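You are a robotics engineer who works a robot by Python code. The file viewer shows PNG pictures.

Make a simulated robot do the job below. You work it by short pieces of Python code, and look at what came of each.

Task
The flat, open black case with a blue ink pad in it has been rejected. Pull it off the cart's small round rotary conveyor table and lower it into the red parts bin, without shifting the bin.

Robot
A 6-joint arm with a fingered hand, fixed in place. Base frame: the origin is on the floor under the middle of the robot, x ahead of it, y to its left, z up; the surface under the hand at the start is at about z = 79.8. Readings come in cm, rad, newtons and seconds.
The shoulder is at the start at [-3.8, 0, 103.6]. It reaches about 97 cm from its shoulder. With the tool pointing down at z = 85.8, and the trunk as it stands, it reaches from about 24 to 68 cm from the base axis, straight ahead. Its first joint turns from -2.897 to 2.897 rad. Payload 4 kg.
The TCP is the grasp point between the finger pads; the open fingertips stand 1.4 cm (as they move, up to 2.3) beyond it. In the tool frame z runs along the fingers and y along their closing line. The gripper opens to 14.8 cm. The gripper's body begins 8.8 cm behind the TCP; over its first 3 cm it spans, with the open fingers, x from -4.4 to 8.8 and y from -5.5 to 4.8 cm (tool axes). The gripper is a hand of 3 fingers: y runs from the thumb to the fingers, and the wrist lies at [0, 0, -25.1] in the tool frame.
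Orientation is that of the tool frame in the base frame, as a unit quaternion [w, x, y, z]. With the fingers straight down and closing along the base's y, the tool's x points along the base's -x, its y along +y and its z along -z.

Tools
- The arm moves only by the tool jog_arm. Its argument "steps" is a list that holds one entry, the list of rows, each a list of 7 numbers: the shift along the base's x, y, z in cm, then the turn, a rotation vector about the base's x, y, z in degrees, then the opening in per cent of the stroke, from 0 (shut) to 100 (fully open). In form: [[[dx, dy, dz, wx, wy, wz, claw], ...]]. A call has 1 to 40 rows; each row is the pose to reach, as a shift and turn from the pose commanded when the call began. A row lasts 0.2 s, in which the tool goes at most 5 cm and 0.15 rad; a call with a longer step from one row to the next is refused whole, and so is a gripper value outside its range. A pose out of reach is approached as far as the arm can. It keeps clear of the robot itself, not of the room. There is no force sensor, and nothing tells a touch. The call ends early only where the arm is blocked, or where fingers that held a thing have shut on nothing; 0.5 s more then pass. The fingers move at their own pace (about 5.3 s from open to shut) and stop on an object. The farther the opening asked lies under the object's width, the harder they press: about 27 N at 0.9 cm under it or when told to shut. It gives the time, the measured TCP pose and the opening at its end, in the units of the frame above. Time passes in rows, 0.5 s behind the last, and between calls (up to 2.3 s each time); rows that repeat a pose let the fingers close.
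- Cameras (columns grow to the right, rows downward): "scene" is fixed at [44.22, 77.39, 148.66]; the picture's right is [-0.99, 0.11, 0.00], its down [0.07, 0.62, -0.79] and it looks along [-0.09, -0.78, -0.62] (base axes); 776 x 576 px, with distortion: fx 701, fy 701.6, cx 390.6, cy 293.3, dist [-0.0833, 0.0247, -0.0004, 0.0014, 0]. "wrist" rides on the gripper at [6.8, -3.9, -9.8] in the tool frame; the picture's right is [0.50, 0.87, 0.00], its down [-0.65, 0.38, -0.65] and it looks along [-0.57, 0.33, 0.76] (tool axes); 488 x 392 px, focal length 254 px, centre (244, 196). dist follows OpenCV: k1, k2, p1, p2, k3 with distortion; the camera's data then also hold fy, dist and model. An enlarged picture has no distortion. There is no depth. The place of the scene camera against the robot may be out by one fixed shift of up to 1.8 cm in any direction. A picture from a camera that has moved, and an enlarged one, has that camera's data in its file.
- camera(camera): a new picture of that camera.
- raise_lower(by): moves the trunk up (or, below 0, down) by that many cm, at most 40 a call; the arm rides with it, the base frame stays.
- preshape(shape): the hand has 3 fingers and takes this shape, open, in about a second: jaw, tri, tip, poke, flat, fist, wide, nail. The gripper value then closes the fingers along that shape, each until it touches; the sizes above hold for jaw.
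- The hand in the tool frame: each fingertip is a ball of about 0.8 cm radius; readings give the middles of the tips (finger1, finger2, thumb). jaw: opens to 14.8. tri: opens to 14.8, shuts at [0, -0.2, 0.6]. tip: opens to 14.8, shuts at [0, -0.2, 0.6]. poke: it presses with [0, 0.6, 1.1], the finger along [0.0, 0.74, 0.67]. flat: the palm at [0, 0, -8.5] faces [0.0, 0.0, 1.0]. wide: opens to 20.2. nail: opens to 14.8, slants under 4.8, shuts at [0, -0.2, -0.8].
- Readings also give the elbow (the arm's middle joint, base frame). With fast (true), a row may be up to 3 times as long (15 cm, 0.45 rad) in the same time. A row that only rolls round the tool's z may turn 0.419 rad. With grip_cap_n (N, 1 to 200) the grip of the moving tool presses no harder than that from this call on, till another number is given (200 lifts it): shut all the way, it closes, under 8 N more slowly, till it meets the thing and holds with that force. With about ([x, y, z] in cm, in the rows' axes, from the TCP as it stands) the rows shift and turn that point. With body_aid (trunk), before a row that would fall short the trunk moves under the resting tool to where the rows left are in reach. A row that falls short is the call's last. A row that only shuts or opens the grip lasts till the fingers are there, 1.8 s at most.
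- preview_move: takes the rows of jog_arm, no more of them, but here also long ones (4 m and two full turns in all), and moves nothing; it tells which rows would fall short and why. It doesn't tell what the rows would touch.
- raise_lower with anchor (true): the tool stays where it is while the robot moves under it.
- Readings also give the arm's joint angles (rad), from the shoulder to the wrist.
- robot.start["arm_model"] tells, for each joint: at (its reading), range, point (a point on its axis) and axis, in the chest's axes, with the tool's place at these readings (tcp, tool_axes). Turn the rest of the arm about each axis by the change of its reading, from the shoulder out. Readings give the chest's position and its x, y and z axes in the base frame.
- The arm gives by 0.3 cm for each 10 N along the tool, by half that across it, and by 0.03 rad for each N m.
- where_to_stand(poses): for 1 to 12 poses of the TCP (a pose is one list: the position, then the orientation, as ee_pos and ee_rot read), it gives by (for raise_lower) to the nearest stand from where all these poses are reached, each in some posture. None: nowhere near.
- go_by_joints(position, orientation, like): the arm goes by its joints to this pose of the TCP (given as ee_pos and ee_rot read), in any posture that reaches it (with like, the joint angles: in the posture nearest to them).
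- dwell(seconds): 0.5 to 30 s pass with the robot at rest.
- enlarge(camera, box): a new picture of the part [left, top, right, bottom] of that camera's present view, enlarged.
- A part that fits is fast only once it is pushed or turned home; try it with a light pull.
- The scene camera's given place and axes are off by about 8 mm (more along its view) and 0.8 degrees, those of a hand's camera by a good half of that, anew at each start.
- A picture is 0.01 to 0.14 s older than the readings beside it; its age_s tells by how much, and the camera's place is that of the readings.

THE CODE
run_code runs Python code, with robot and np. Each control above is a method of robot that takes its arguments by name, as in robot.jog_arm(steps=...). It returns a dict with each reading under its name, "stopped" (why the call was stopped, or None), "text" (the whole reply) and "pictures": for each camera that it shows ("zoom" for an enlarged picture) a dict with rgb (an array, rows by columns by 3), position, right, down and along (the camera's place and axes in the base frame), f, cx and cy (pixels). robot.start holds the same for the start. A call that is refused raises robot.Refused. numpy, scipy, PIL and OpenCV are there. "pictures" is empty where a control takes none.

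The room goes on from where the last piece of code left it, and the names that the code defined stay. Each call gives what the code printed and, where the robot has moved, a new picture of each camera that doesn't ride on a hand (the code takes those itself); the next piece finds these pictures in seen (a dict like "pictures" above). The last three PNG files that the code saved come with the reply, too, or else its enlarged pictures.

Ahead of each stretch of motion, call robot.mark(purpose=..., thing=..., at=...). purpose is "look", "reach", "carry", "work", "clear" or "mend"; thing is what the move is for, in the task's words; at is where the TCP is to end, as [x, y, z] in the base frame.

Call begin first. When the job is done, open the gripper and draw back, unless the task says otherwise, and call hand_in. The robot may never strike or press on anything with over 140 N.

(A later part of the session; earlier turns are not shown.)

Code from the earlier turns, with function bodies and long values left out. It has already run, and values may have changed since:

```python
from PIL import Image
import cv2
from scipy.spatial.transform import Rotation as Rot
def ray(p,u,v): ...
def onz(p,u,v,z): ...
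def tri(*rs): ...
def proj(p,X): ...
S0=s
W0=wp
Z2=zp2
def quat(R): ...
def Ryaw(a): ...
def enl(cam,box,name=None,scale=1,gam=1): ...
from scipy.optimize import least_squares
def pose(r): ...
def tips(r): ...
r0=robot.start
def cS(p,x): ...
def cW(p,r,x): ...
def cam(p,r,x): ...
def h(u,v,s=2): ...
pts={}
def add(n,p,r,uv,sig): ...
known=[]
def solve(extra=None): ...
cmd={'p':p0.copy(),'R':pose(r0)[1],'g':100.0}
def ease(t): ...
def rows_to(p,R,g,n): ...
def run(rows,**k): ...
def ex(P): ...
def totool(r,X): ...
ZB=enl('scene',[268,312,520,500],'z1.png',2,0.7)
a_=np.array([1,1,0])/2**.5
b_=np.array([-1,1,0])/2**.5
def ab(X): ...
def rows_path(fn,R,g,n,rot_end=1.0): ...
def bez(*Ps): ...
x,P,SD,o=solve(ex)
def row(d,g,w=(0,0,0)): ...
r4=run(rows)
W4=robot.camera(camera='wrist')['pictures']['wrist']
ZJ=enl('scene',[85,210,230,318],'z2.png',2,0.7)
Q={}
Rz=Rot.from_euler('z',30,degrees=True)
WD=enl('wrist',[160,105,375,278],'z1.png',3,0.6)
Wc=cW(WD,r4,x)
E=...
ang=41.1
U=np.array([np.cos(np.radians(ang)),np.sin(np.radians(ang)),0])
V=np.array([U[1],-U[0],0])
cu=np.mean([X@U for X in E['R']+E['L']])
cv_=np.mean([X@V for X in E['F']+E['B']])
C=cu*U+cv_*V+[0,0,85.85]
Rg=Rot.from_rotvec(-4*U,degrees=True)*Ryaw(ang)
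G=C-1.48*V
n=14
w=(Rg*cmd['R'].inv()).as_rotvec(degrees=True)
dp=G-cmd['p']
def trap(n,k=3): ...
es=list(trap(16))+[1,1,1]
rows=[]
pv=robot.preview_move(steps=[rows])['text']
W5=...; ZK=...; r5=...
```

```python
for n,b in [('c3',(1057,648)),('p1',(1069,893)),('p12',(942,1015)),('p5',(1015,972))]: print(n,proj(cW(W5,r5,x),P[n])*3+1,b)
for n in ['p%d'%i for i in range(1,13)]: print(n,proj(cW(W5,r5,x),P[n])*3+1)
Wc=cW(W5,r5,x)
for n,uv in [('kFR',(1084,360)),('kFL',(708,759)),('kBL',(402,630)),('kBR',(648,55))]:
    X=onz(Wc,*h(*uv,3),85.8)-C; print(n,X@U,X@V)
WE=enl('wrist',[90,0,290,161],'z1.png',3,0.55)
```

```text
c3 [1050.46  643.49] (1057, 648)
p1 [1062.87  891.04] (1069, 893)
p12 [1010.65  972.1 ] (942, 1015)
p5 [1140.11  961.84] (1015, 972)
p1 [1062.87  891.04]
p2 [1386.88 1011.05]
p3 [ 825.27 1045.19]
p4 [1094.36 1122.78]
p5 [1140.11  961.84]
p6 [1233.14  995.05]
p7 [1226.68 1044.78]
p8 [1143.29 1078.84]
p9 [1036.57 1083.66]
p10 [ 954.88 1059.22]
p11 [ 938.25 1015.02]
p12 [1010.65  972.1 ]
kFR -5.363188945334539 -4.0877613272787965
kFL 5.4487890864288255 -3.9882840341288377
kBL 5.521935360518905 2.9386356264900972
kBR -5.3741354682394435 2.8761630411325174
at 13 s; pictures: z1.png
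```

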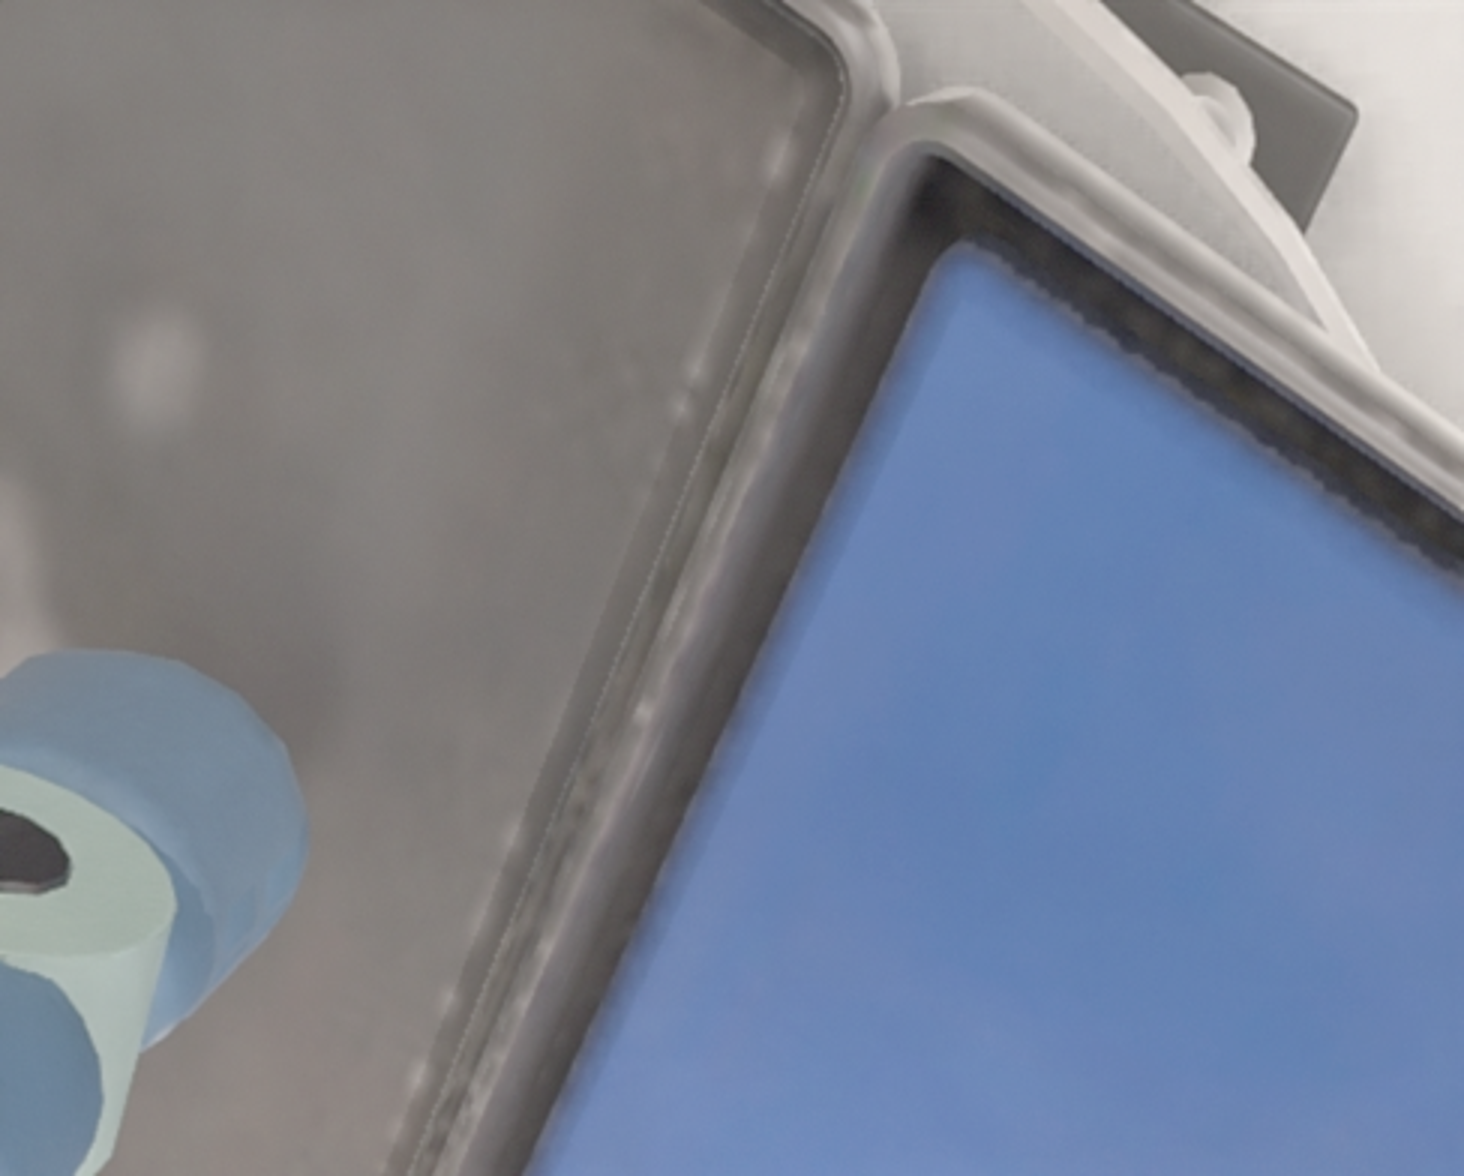

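```python
for n,b in [('c3',(1057,648)),('p1',(1069,893)),('p11',(942,1015)),('p12',(1015,972)),('p3',(830,1046)),('p10',(958,1059)),('p9',(1039,1083))]: add(n,W5,r5,h(*b,3),0.5)
for n,a,b,c in [('qFR',(1261,703),(521,385),(1084,358)),('qBR',(995,525),(552,644),(647,51)),('qBL',(354,832),(984,674),(400,629)),('qFL',(622,1040),None,(708,759)),('qbR',(988,559),(570,629),(668,96)),('qbL',(403,848),(974,656),(429,614)),('qbF',(623,1015),None,(702,734))]:
    add(n,ZJ,None,h(*a),2.0); add(n,W5,r5,h(*c,3),0.8)
    if b: add(n,W4,r4,h(*b,3),0.6)
add('qm1',W4,r4,h(692,702,3),0.7);add('qm1',W5,r5,h(334,152,3),1)
t5=tips(r5)
known.append((t5[1],ZK,None,np.array(h(625,1085)),5));known.append((t5[0],ZK,None,np.array(h(1346,700)),5))
x,P,SD,o=solve(ex); print(x[:3],np.degrees(x[3:6]),x[6:9],np.degrees(x[9:]),o.cost)
for n in P:
    if n[0] in 'q' or n in('p1','cart'): print(n,P[n],SD[n],'uv',np.array([(P[n]-C)@U,(P[n]-C)@V]),[np.round(proj(cam(p,r,x),P[n])-uv,1) for p,r,uv,s_ in pts[n]])
for X,p,r,uv,s_ in known: print(proj(cam(p,r,x),X)-uv)
for X in t5: print(proj(cW(W5,r5,x),X)*3+1)
```

```text
[-0.13  2.94  0.88] [-0.72  0.42 -0.31] [-0.02 -0.11 -0.43] [ 0.63  0.09 -0.35] 54.90805075768804
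p1 [62.89 14.12 80.87] [0.06 0.07 0.09] uv [ 10.08 -21.21] [array([0.1, 0.2]), array([ 0.1, -0.2]), array([-0.2, -0.1])]
cart [ 70.81 -28.86  79.34] [0.12 0.33 0.24] uv [-12.2   16.38] [array([ 1.4, -0.4]), array([ 0.7, -0.2]), array([0.6, 0.4])]
qFR [62.64 -9.24 86.16] [0.03 0.03 0.09] uv [-5.45 -3.76] [array([-2. , -1.4]), array([ 0.1, -0.2]), array([ 0.1, -0.3])]
qBR [ 67.11 -14.37  86.12] [0.03 0.04 0.09] uv [-5.46  3.04] [array([-1.2, -0.1]), array([0., 0.]), array([-0.2, -0.1])]
qBL [75.2  -7.43 86.11] [0.06 0.06 0.09] uv [5.19 3.13] [array([ 2.5, -0.2]), array([-0.1, -0.6]), array([1.2, 0.2])]
qFL [70.69 -2.21 86.04] [0.05 0.06 0.09] uv [ 5.23 -3.77] [array([-1. , -0.3]), array([ 0.4, -0.2])]
qbR [ 67.14 -13.88  85.86] [0.06 0.05 0.11] uv [-5.11  2.68] [array([ 0.9, -0.9]), array([-1.4,  0.4]), array([-1. , -0.9])]
qbL [74.66 -7.41 85.84] [0.05 0.04 0.09] uv [4.8  2.75] [array([-0.8, -1.5]), array([ 0.1, -0.1]), array([ 0.1, -0.3])]
qbF [70.7  -2.87 85.93] [0.09 0.07 0.09] uv [ 4.8  -3.27] [array([3.2, 0.6]), array([-1. ,  0.3])]
qm1 [ 72.   -14.68  84.86] [0.08 0.05 0.14] uv [-1.98  6.48] [array([0.3, 0.2]), array([ 0.3, -0.2])]
[-2.98 -0.38]
[3.32 1.42]
[-2.36  2.32]
[-6.55  2.  ]
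[-0.41 -1.91]
[7.05 0.2 ]
[-3.95 -6.08]
[-6.53 -0.58]
[ 7.7  -0.07]
[ 4.41 -1.08]
[10.89 -0.36]
[-3.19 -6.83]
[-7.54 -2.57]
[-0.11 -6.9 ]
[-6.53  3.28]
[1144.2   347.39]
[734.46 770.6 ]
[332.73 337.78]
at 13 s; pictures: none, as the robot has not moved
```

```python
C=C-0.1*U-0.35*V; C[2]=86.1
d=-0.08*U-0.35*V+np.array([0,0,-0.12])
rows=[row(d*0.6,81),row(d,77),row(d,65),row(d,52),row(d,52)]
robot.mark(purpose='mend',thing='black case with the blue ink pad',at=[float(v) for v in cmd['p']+d])
r6=run(rows,grip_cap_n=18)
W6=robot.camera(camera='wrist')['pictures']['wrist']
Image.fromarray(W6['rgb']).resize((1464,1176),Image.BICUBIC).save('w1.png')
ZL=enl('scene',[85,215,230,323],'z2.png',2,0.7)
for X,t in zip(tips(r6),r6['fingertips']): print((X-C)@U,(X-C)@V,X[2],np.hypot(*t[:2]))
```

```text
time_s: 15.4
ee_pos: [67.93, -7.24, 86.3]
ee_rot: [0.012, -0.351, 0.936, -0.032]
width: 7.76
shape: jaw
fingertips: [[2.58, 2.5, 0.42], [-2.52, 2.52, 0.4], [-0.01, -5.64, 0.62]]
joint angles: [0.087, 1.005, 0.0, 0.569, -0.031, 1.333, -2.368]
elbow: [32.22, -2.98, 114.0]
joints allow a turn about the tool's z of: [5.236, -0.524]
trunk travel left (down, up): [-18.7, 13.0]
chest position: [-6.73, 0.04, 104.19]
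chest axes: [[0.983, 0.0, -0.1836], [0.0, 1.0, 0.0], [0.1836, 0.0, 0.983]]
stopped None cmd [67.97 -7.17 86.28]
-2.635004092625344 -3.9136441890429303 85.71024005837285 3.5925478424093393
2.4649912950868593 -3.9360396067744574 85.72882743524261 3.5638181771801998
-0.043287592318112515 4.22046213963617 86.0666384531193 5.640008865241259
at 15 s; pictures: scene, w1.png, z2.png
```

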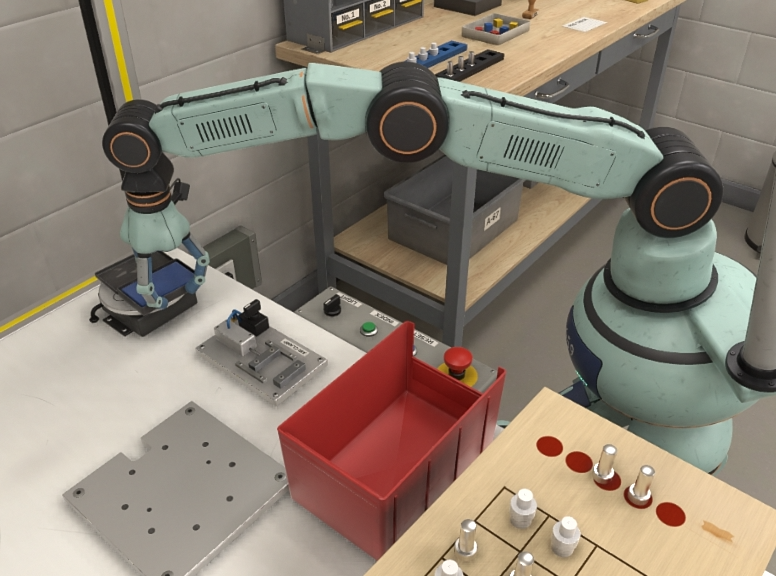

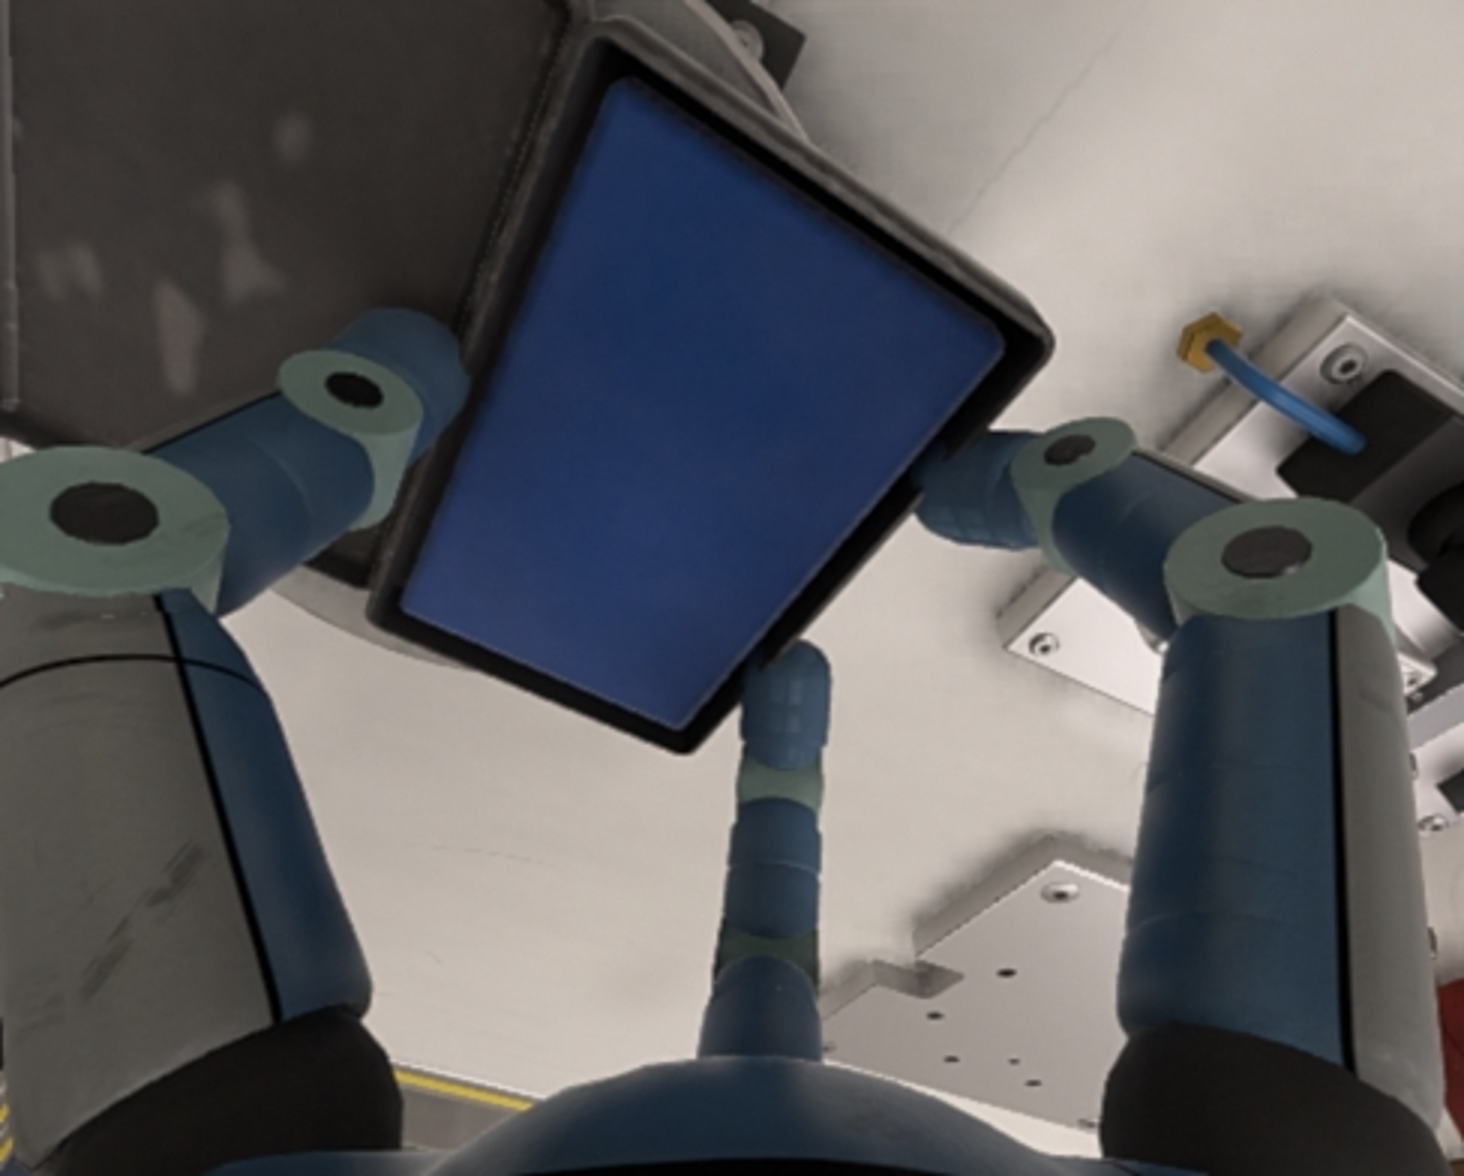

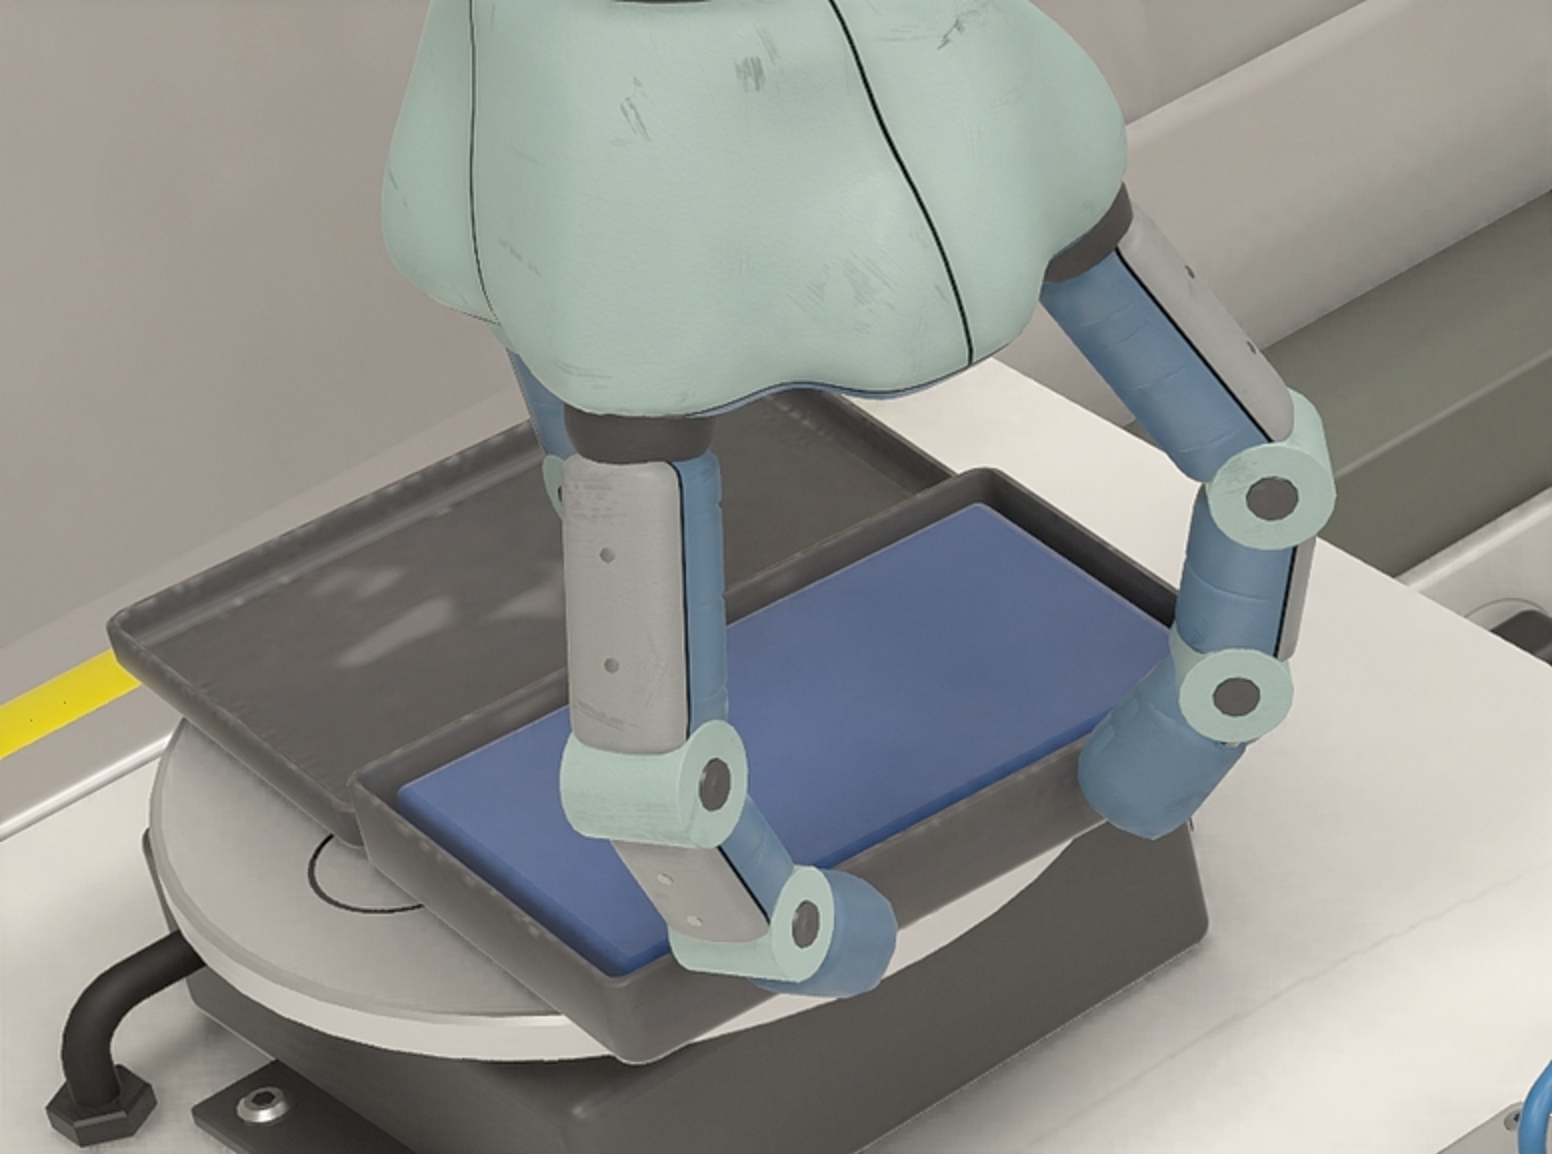

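```python
T=cmd['p']+np.array([-0.6,0.4,2.8])
rows=rows_path(bez(cmd['p'],cmd['p']+[0,0,1.8],T),cmd['R'],52,6)
pv=robot.preview_move(steps=[rows])['text'];print(pv)
robot.mark(purpose='carry',thing='black case with the blue ink pad',at=[float(v) for v in T])
r7=run(rows)
W7=robot.camera(camera='wrist')['pictures']['wrist']
Image.fromarray(W7['rgb']).resize((1464,1176),Image.BICUBIC).save('w1.png')
ZM=enl('scene',[85,210,230,318],'z2.png',2,0.7)
```

```text
every row is in reach
fingertips at the last pose, as now bent (base frame): [[63.7, -6.7, 88.6], [67.6, -3.3, 88.6], [71.1, -11.1, 88.9]]
time_s: 17.1
ee_pos: [67.29, -6.95, 89.15]
ee_rot: [0.013, -0.352, 0.935, -0.032]
width: 8.16
shape: jaw
fingertips: [[3.37, 2.53, 0.63], [-3.19, 2.42, 0.62], [0.0, -5.86, 0.65]]
joint angles: [0.086, 0.948, 0.0, 0.606, -0.031, 1.354, -2.367]
elbow: [31.75, -2.67, 115.92]
joints allow a turn about the tool's z of: [5.236, -0.524]
trunk travel left (down, up): [-18.7, 13.0]
chest position: [-6.73, 0.04, 104.19]
chest axes: [[0.983, 0.0, -0.1836], [0.0, 1.0, 0.0], [0.1836, 0.0, 0.983]]
stopped None cmd [67.37 -6.77 89.08]
at 17 s; pictures: scene, w1.png, z2.png
```

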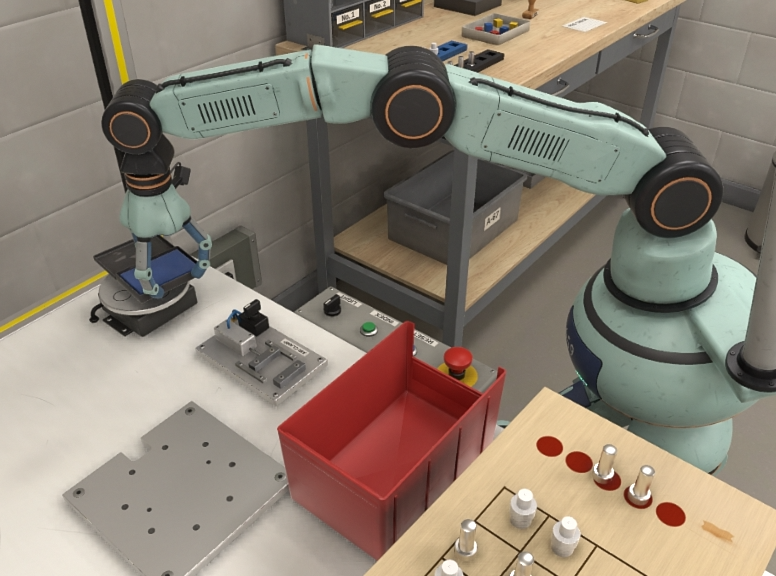

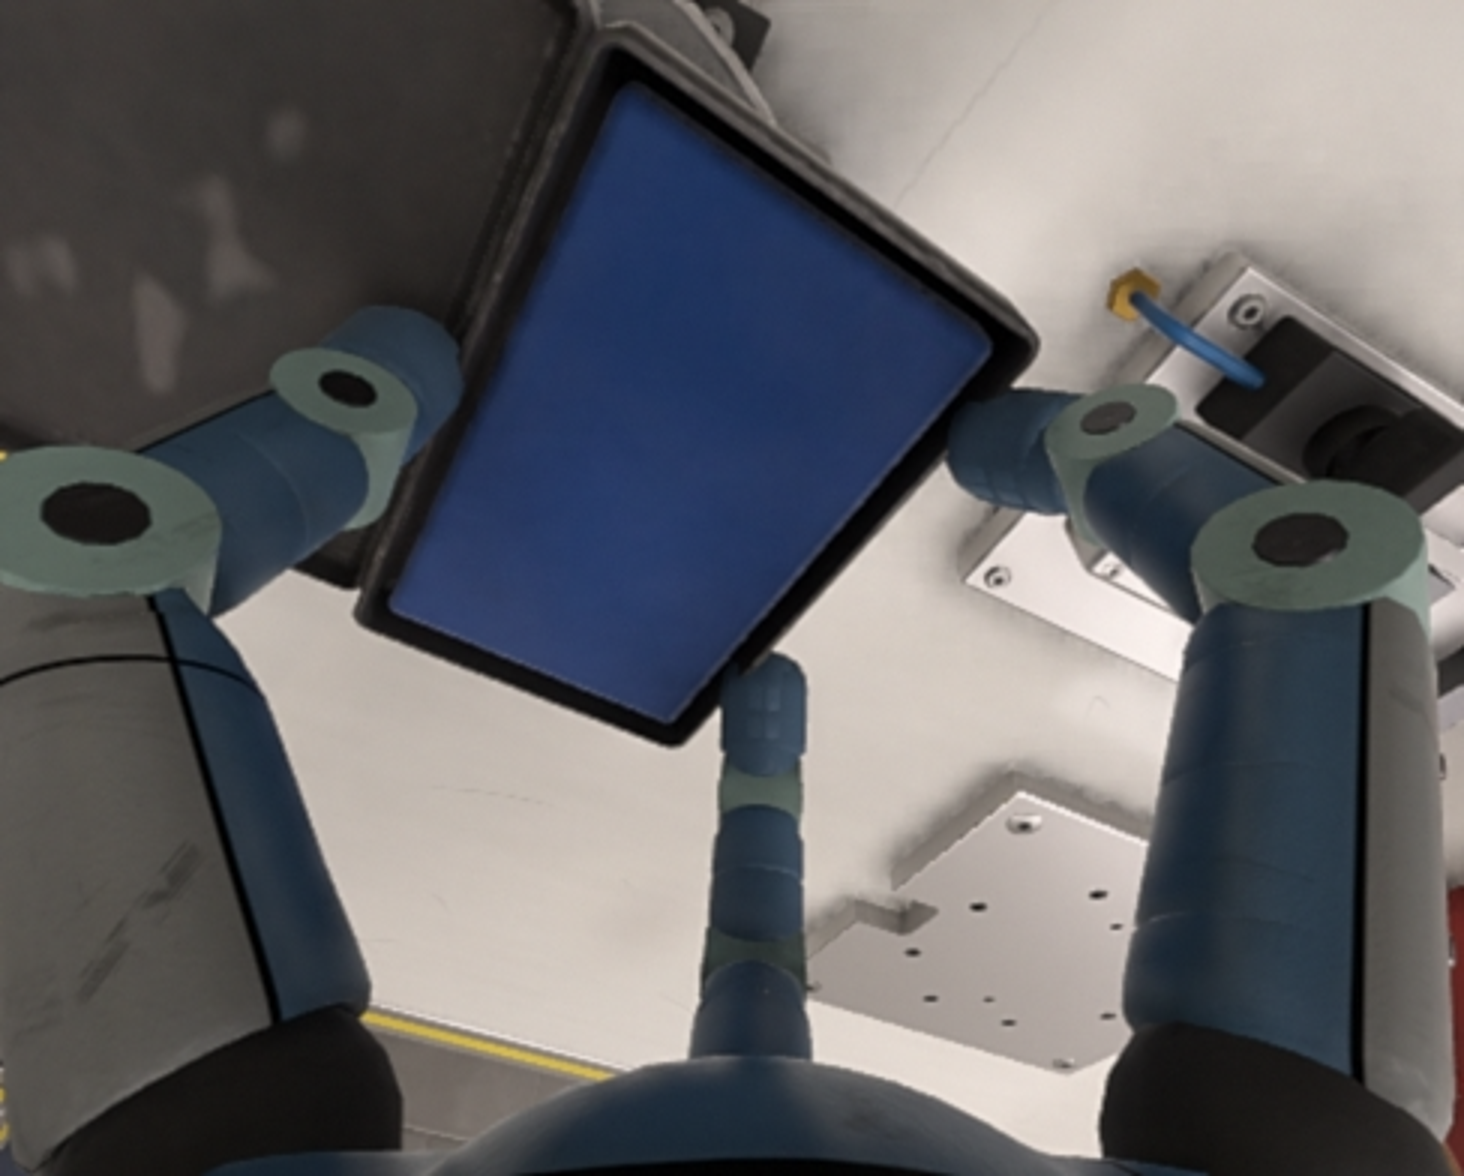

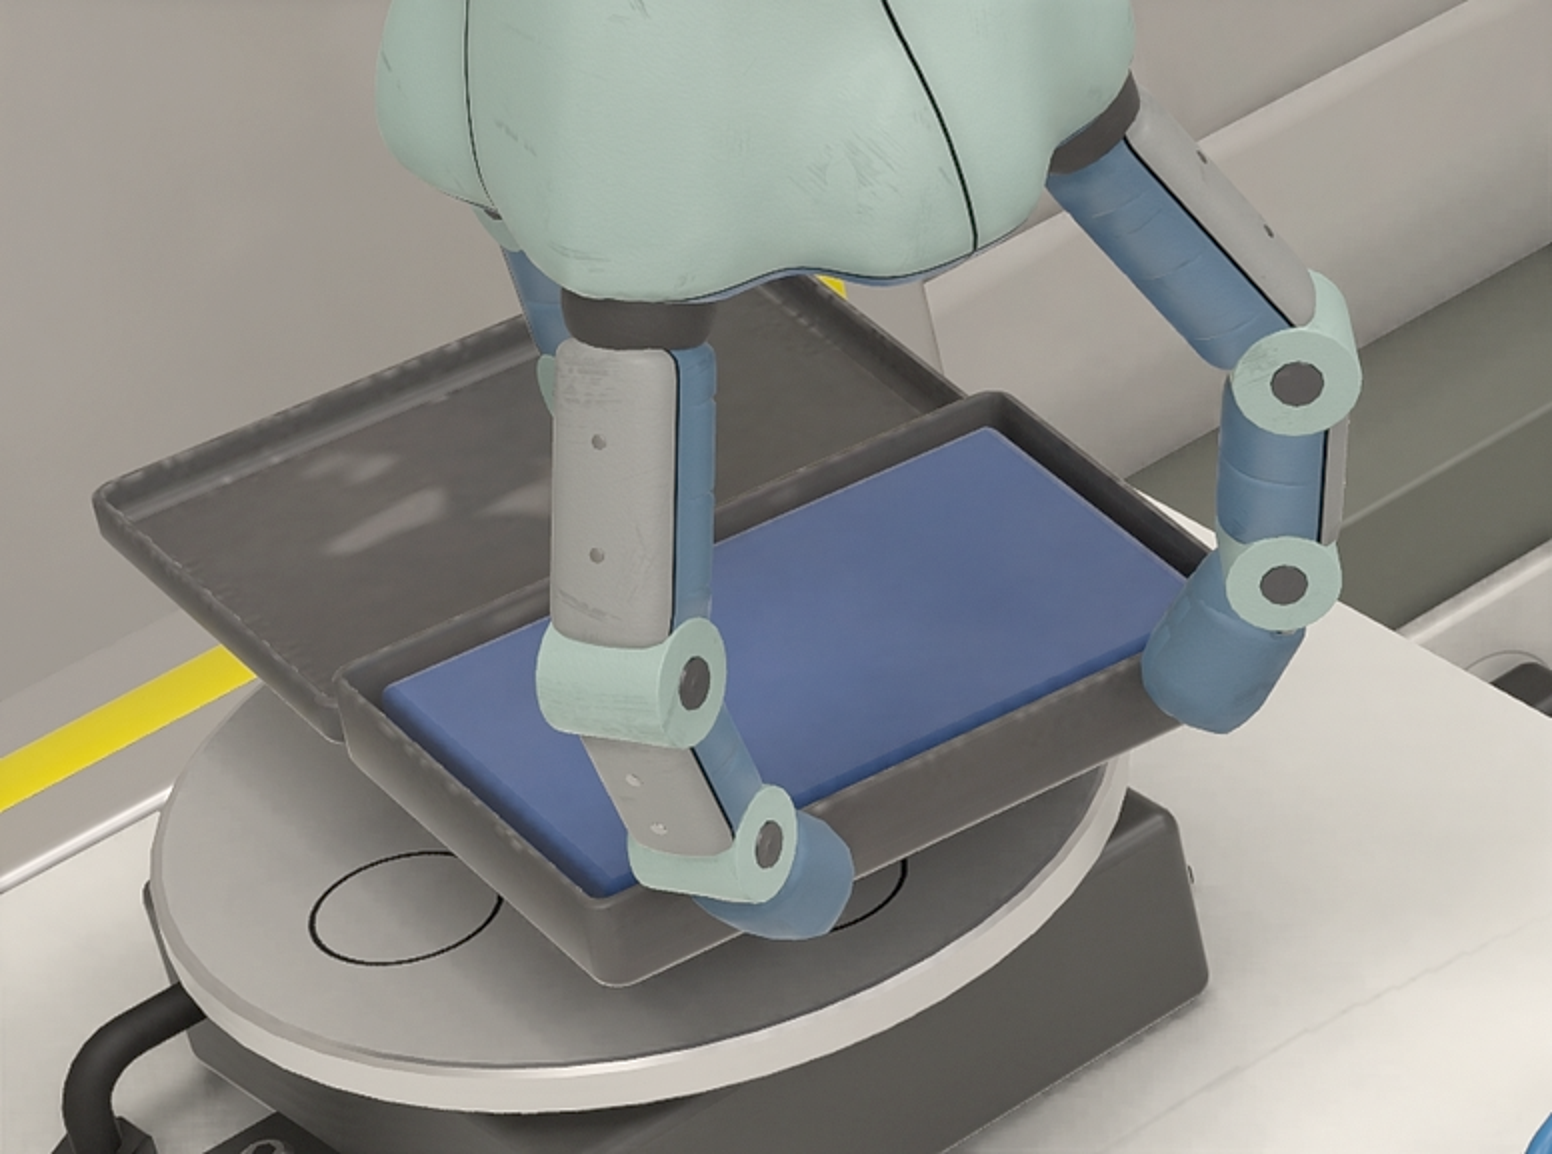

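```python
Cq=np.mean([P[k] for k in('qFR','qBR','qBL','qFL')],0)
def loc(X): return np.array([(X-Cq)@V,(X-Cq)@U,X[2]-Cq[2]])   # right-handed: V,U,z
M={k:loc(P[k]) for k in P if k[0]=='q'}
M['lL']=np.array([10.65,5.35,-0.72])
def casefit(r,obs):
    p,R=pose(r)
    Rn=pose(r5)[1].inv()*Rot.from_matrix(np.c_[V,U,[0,0,1]]); tn=totool(r5,Cq)
    def f(v):
        Rc=Rot.from_rotvec(v[3:])*Rn
        return np.concatenate([(proj(c,p+R.apply(tn+v[:3]+Rc.apply(M[k])))-uv)/sg for c,k,uv,sg in obs])
    o=least_squares(f,np.zeros(6)); print('fit',o.x[:3],np.degrees(o.x[3:]),'rms',np.sqrt(np.mean(o.fun**2)))
    Rc=Rot.from_rotvec(o.x[3:])*Rn; tc=tn+o.x[:3]
    print('tips in case',Rc.inv().apply(np.array(r['fingertips'])-tc)); print('tc',tc,'\n',Rc.as_matrix())
    return tc,Rc
def mk(c,d,s_,sg): return [(c,k,np.array(h(*uv,s_)),sg) for k,uv in d.items()]
casefit(r6,mk(cW(W6,r6,x),{'qFR':(1053,347),'qBR':(598,27),'qBL':(370,620),'qFL':(686,753),'qbR':(622,77),'qbL':(401,606),'qbF':(682,729),'qm1':(292,137)},3,0.8)+mk(cS(ZL,x),{'qBR':(986,468),'qBL':(350,774),'qFL':(619,983),'qbR':(978,503),'qbL':(399,791),'lL':(108,622)},2,2))
tc,Rc=casefit(r7,mk(cW(W7,r7,x),{'qFR':(1037,345),'qBR':(607,32),'qBL':(357,620),'qFL':(675,746),'qbR':(630,81),'qbL':(390,606),'qbF':(671,722),'qm1':(285,132)},3,0.8)+mk(cS(ZM,x),{'qBR':(997,391),'qBL':(334,671),'qFL':(600,905),'qbR':(988,427),'qbL':(384,690),'lL':(95,494)},2,2))
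# the board/box next to the bin
print('box bottom corner',ab(onz(cW(W0,r0,x),*h(766,413),79.8)),ab(onz(cW(W0,r0,x),*h(782,325),79.8)))
for z_ in (95,100,105,110): print(z_,ab(onz(cS(S0,x),545,388,z_)),ab(onz(cS(S0,x),365,575,z_)),ab(onz(cW(W0,r0,x),*h(955,255),z_)))
for n,a,b in [('A',(160,264),(579,361)),('B',(374,414),(790,320))]:
    print(n,ab(tri(ray(cS(Z2,x),*a),ray(cW(W0,r0,x),*h(*b)))[0]))
for n,uv in [('right outer back',(100,672)),('right outer front',(830,72)),('left outer back',(770,1092)),('left outer front',(1410,418)),('back lip inner',(300,848)),('front tab R',(900,70))]: print(n,ab(onz(cS(ZB,x),*h(*uv),92.1)))
```

```text
fit [-0.08 -0.49  0.15] [-0.05  0.17 -0.33] rms 0.933612549243939
tips in case [[-4.09 -2.54 -0.33]
 [-4.1   2.56 -0.29]
 [ 4.05  0.02  0.03]]
tc [ 0.03 -1.6   0.38] 
 [[-0.   -1.   -0.  ]
 [-1.    0.   -0.07]
 [ 0.07  0.   -1.  ]]
fit [-0.22 -0.71  0.42] [ 2.62 -1.32  1.29] rms 1.2197619932380446
tips in case [[-4.26 -3.58  0.01]
 [-4.3   2.98 -0.13]
 [ 4.05 -0.01  0.08]]
tc [-0.11 -1.81  0.65] 
 [[ 0.02 -1.    0.02]
 [-1.   -0.02 -0.02]
 [ 0.02 -0.02 -1.  ]]
box bottom corner [77.43  4.54 79.8 ] [65.39  5.03 79.8 ]
95 [34.83  5.44 95.  ] [64.13  4.35 95.  ] [50.79  6.68 95.  ]
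100 [ 39.7    7.29 100.  ] [ 66.31   6.3  100.  ] [ 47.3    2.61 100.  ]
105 [ 44.57   9.14 105.  ] [ 68.5    8.25 105.  ] [ 43.81  -1.45 105.  ]
110 [ 49.45  10.99 110.  ] [ 70.69  10.2  110.  ] [ 40.31  -5.52 110.  ]
A [ 55.32 -15.14  92.06]
B [55.48 -0.5  92.03]
right outer back [ 54.5  -15.43  92.1 ]
right outer front [ 33.15 -15.43  92.1 ]
left outer back [54.09 -0.52 92.1 ]
left outer front [34.35 -0.54 92.1 ]
back lip inner [55.18 -9.9  92.1 ]
front tab R [ 32.18 -14.33  92.1 ]
at 17 s; pictures: none, as the robot has not moved
```

```python
T=cmd['p']+np.array([-0.7,0.4,1.8])
rows=rows_path(bez(cmd['p'],T),cmd['R'],52,6)
pv=robot.preview_move(steps=[rows])['text'];print(pv)
robot.mark(purpose='carry',thing='black case with the blue ink pad',at=[float(v) for v in T])
r8=run(rows)
W8=robot.camera(camera='wrist')['pictures']['wrist']
Image.fromarray(W8['rgb']).resize((1464,1176),Image.BICUBIC).save('w1.png')
def blue(W):
    a=W['rgb'].astype(float); m=((a[...,2]>1.9*a[...,0])&(a[...,2]>1.55*a[...,1])&(a[...,2]>40))|((a[...,2]-a[...,1]>32))
    n,l,st,ce=cv2.connectedComponentsWithStats(cv2.morphologyEx(m.astype('uint8'),cv2.MORPH_OPEN,np.ones((3,3))));k=l[130,225]
    yy,xx=np.nonzero(l==k); return st[k],ce[k]
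for W in (W6,W7,W8): print(blue(W))
```

```text
every row is in reach
fingertips at the last pose, as now bent (base frame): [[62.4, -6.7, 90.2], [67.5, -2.5, 90.2], [70.4, -10.8, 90.7]]
time_s: 18.7
ee_pos: [66.7, -6.3, 90.84]
ee_rot: [0.013, -0.352, 0.935, -0.032]
width: 7.99
shape: jaw
fingertips: [[2.98, 2.54, 0.41], [-2.9, 2.52, 0.51], [0.0, -5.86, 0.65]]
joint angles: [0.077, 0.892, 0.0, 0.665, -0.033, 1.353, -2.358]
elbow: [30.8, -2.55, 117.93]
joints allow a turn about the tool's z of: [5.236, -0.524]
trunk travel left (down, up): [-18.7, 13.0]
chest position: [-6.73, 0.04, 104.19]
chest axes: [[0.983, 0.0, -0.1836], [0.0, 1.0, 0.0], [0.1836, 0.0, 0.983]]
stopped None cmd [66.67 -6.37 90.88]
(array([  137,    29,   196,   211, 22354], dtype=int32), array([227.05, 138.97]))
(array([  133,    30,   195,   208, 21635], dtype=int32), array([224.31, 139.47]))
(array([  136,    27,   194,   212, 22288], dtype=int32), array([225.45, 137.33]))
at 19 s; pictures: scene, w1.png
```

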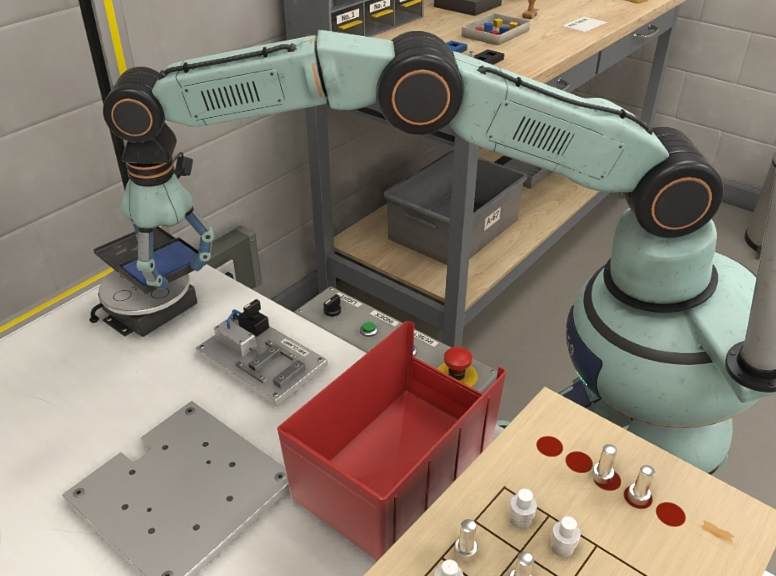

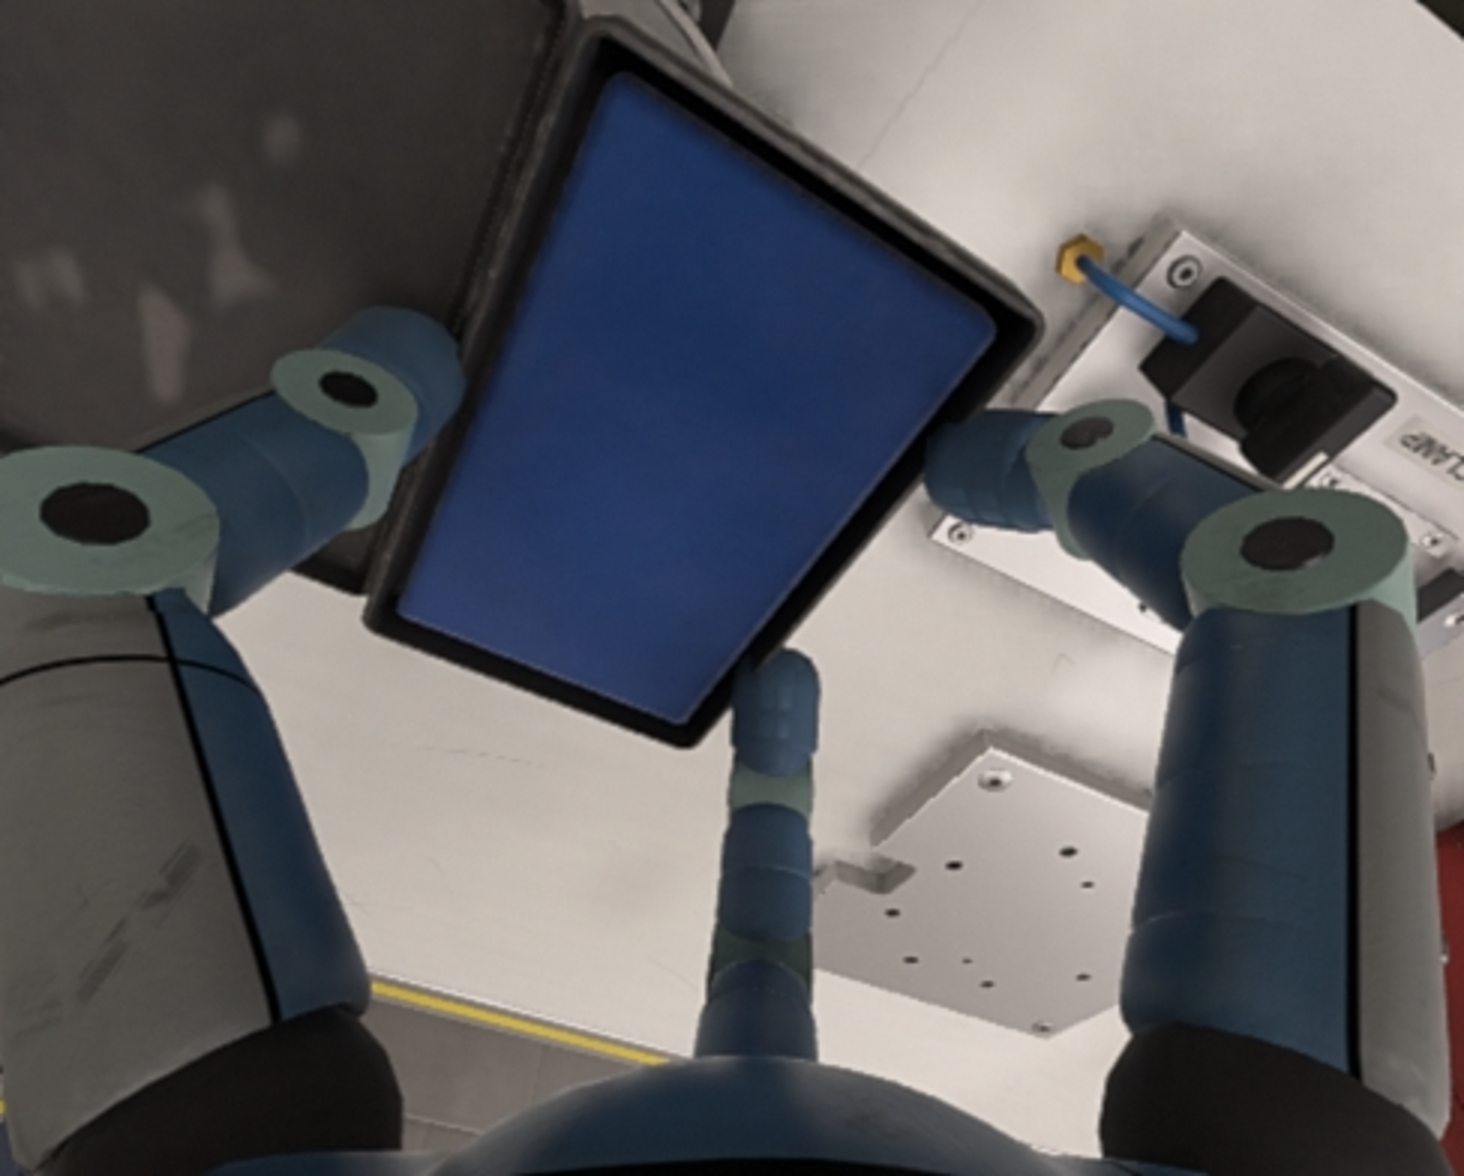

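```python
def abz(a,b,z): return a*a_+b*b_+np.array([0,0,z])
Rb=Rot.from_rotvec(6*a_,degrees=True)*Rot.from_rotvec(3*b_,degrees=True)*Ryaw(-45)
print(Rb.apply([0,-1,0]),Rb.apply([1,0,0]))
T=abz(47.5,-7.75,96.5)
f=bez(cmd['p'],cmd['p']+[-6,4,7],T+[4,-5,4],T)
n=16;es=trap(n,5);w=(Rb*cmd['R'].inv()).as_rotvec(degrees=True)
ts=np.linspace(0,1,200);L=np.r_[0,np.cumsum(np.linalg.norm(np.diff([f(t) for t in ts],axis=0),axis=1))]
rows=[row(f(np.interp(e*L[-1],L,ts))-cmd['p'],52,w*e) for e in es]
print(np.array([ab(cmd['p']+np.array(r_[:3])) for r_ in rows]))
pv=robot.preview_move(steps=[rows])['text'];print(pv)
if pv.startswith('every') and Rb.apply([0,-1,0])[2]>0 and Rb.apply([1,0,0])[2]>0:
    robot.mark(purpose='carry',thing='black case with the blue ink pad',at=[float(T[0]),float(T[1]),82.7])
    r9=run(rows)
    W9=robot.camera(camera='wrist')['pictures']['wrist'];print(blue(W9))
    Image.fromarray(W9['rgb']).resize((1464,1176),Image.BICUBIC).save('w1.png')
    ZN=enl('scene',[240,290,540,513],'z2.png',2,0.7)
```

```text
[-0.7  -0.71  0.05] [-0.7  0.7  0.1]
[[ 42.55 -51.08  91.39]
 [ 42.44 -49.84  92.28]
 [ 42.41 -47.83  93.37]
 [ 42.53 -45.    94.53]
 [ 42.82 -41.35  95.65]
 [ 43.21 -37.65  96.53]
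 [ 43.67 -33.92  97.21]
 [ 44.17 -30.16  97.73]
 [ 44.71 -26.4   98.1 ]
 [ 45.27 -22.62  98.32]
 [ 45.85 -18.84  98.37]
 [ 46.43 -15.07  98.21]
 [ 46.9  -12.06  97.86]
 [ 47.22  -9.85  97.37]
 [ 47.42  -8.42  96.86]
 [ 47.5   -7.75  96.5 ]]
every row is in reach
fingertips at the last pose, as now bent (base frame): [[38.6, 32.0, 96.3], [42.7, 27.8, 95.6], [34.9, 24.0, 96.3]]
time_s: 22.4
ee_pos: [38.92, 27.96, 96.35]
ee_rot: [-0.058, 0.379, 0.923, -0.003]
width: 7.94
shape: jaw
fingertips: [[2.97, 2.52, 0.47], [-2.9, 2.52, 0.51], [0.0, -5.86, 0.65]]
joint angles: [-0.578, 0.332, 0.0, 1.593, -0.012, 1.134, -0.211]
elbow: [15.58, 8.71, 134.61]
joints allow a turn about the tool's z of: [3.142, -2.793]
trunk travel left (down, up): [-18.7, 13.0]
chest position: [-6.75, 0.03, 104.19]
chest axes: [[0.983, 0.0, -0.1834], [0.0, 1.0, 0.0001], [0.1834, -0.0001, 0.983]]
stopped None cmd [39.07 28.11 96.5 ]
(array([  136,    27,   194,   212, 22213], dtype=int32), array([225.49, 137.59]))
at 22 s; pictures: scene, w1.png, z2.png
```

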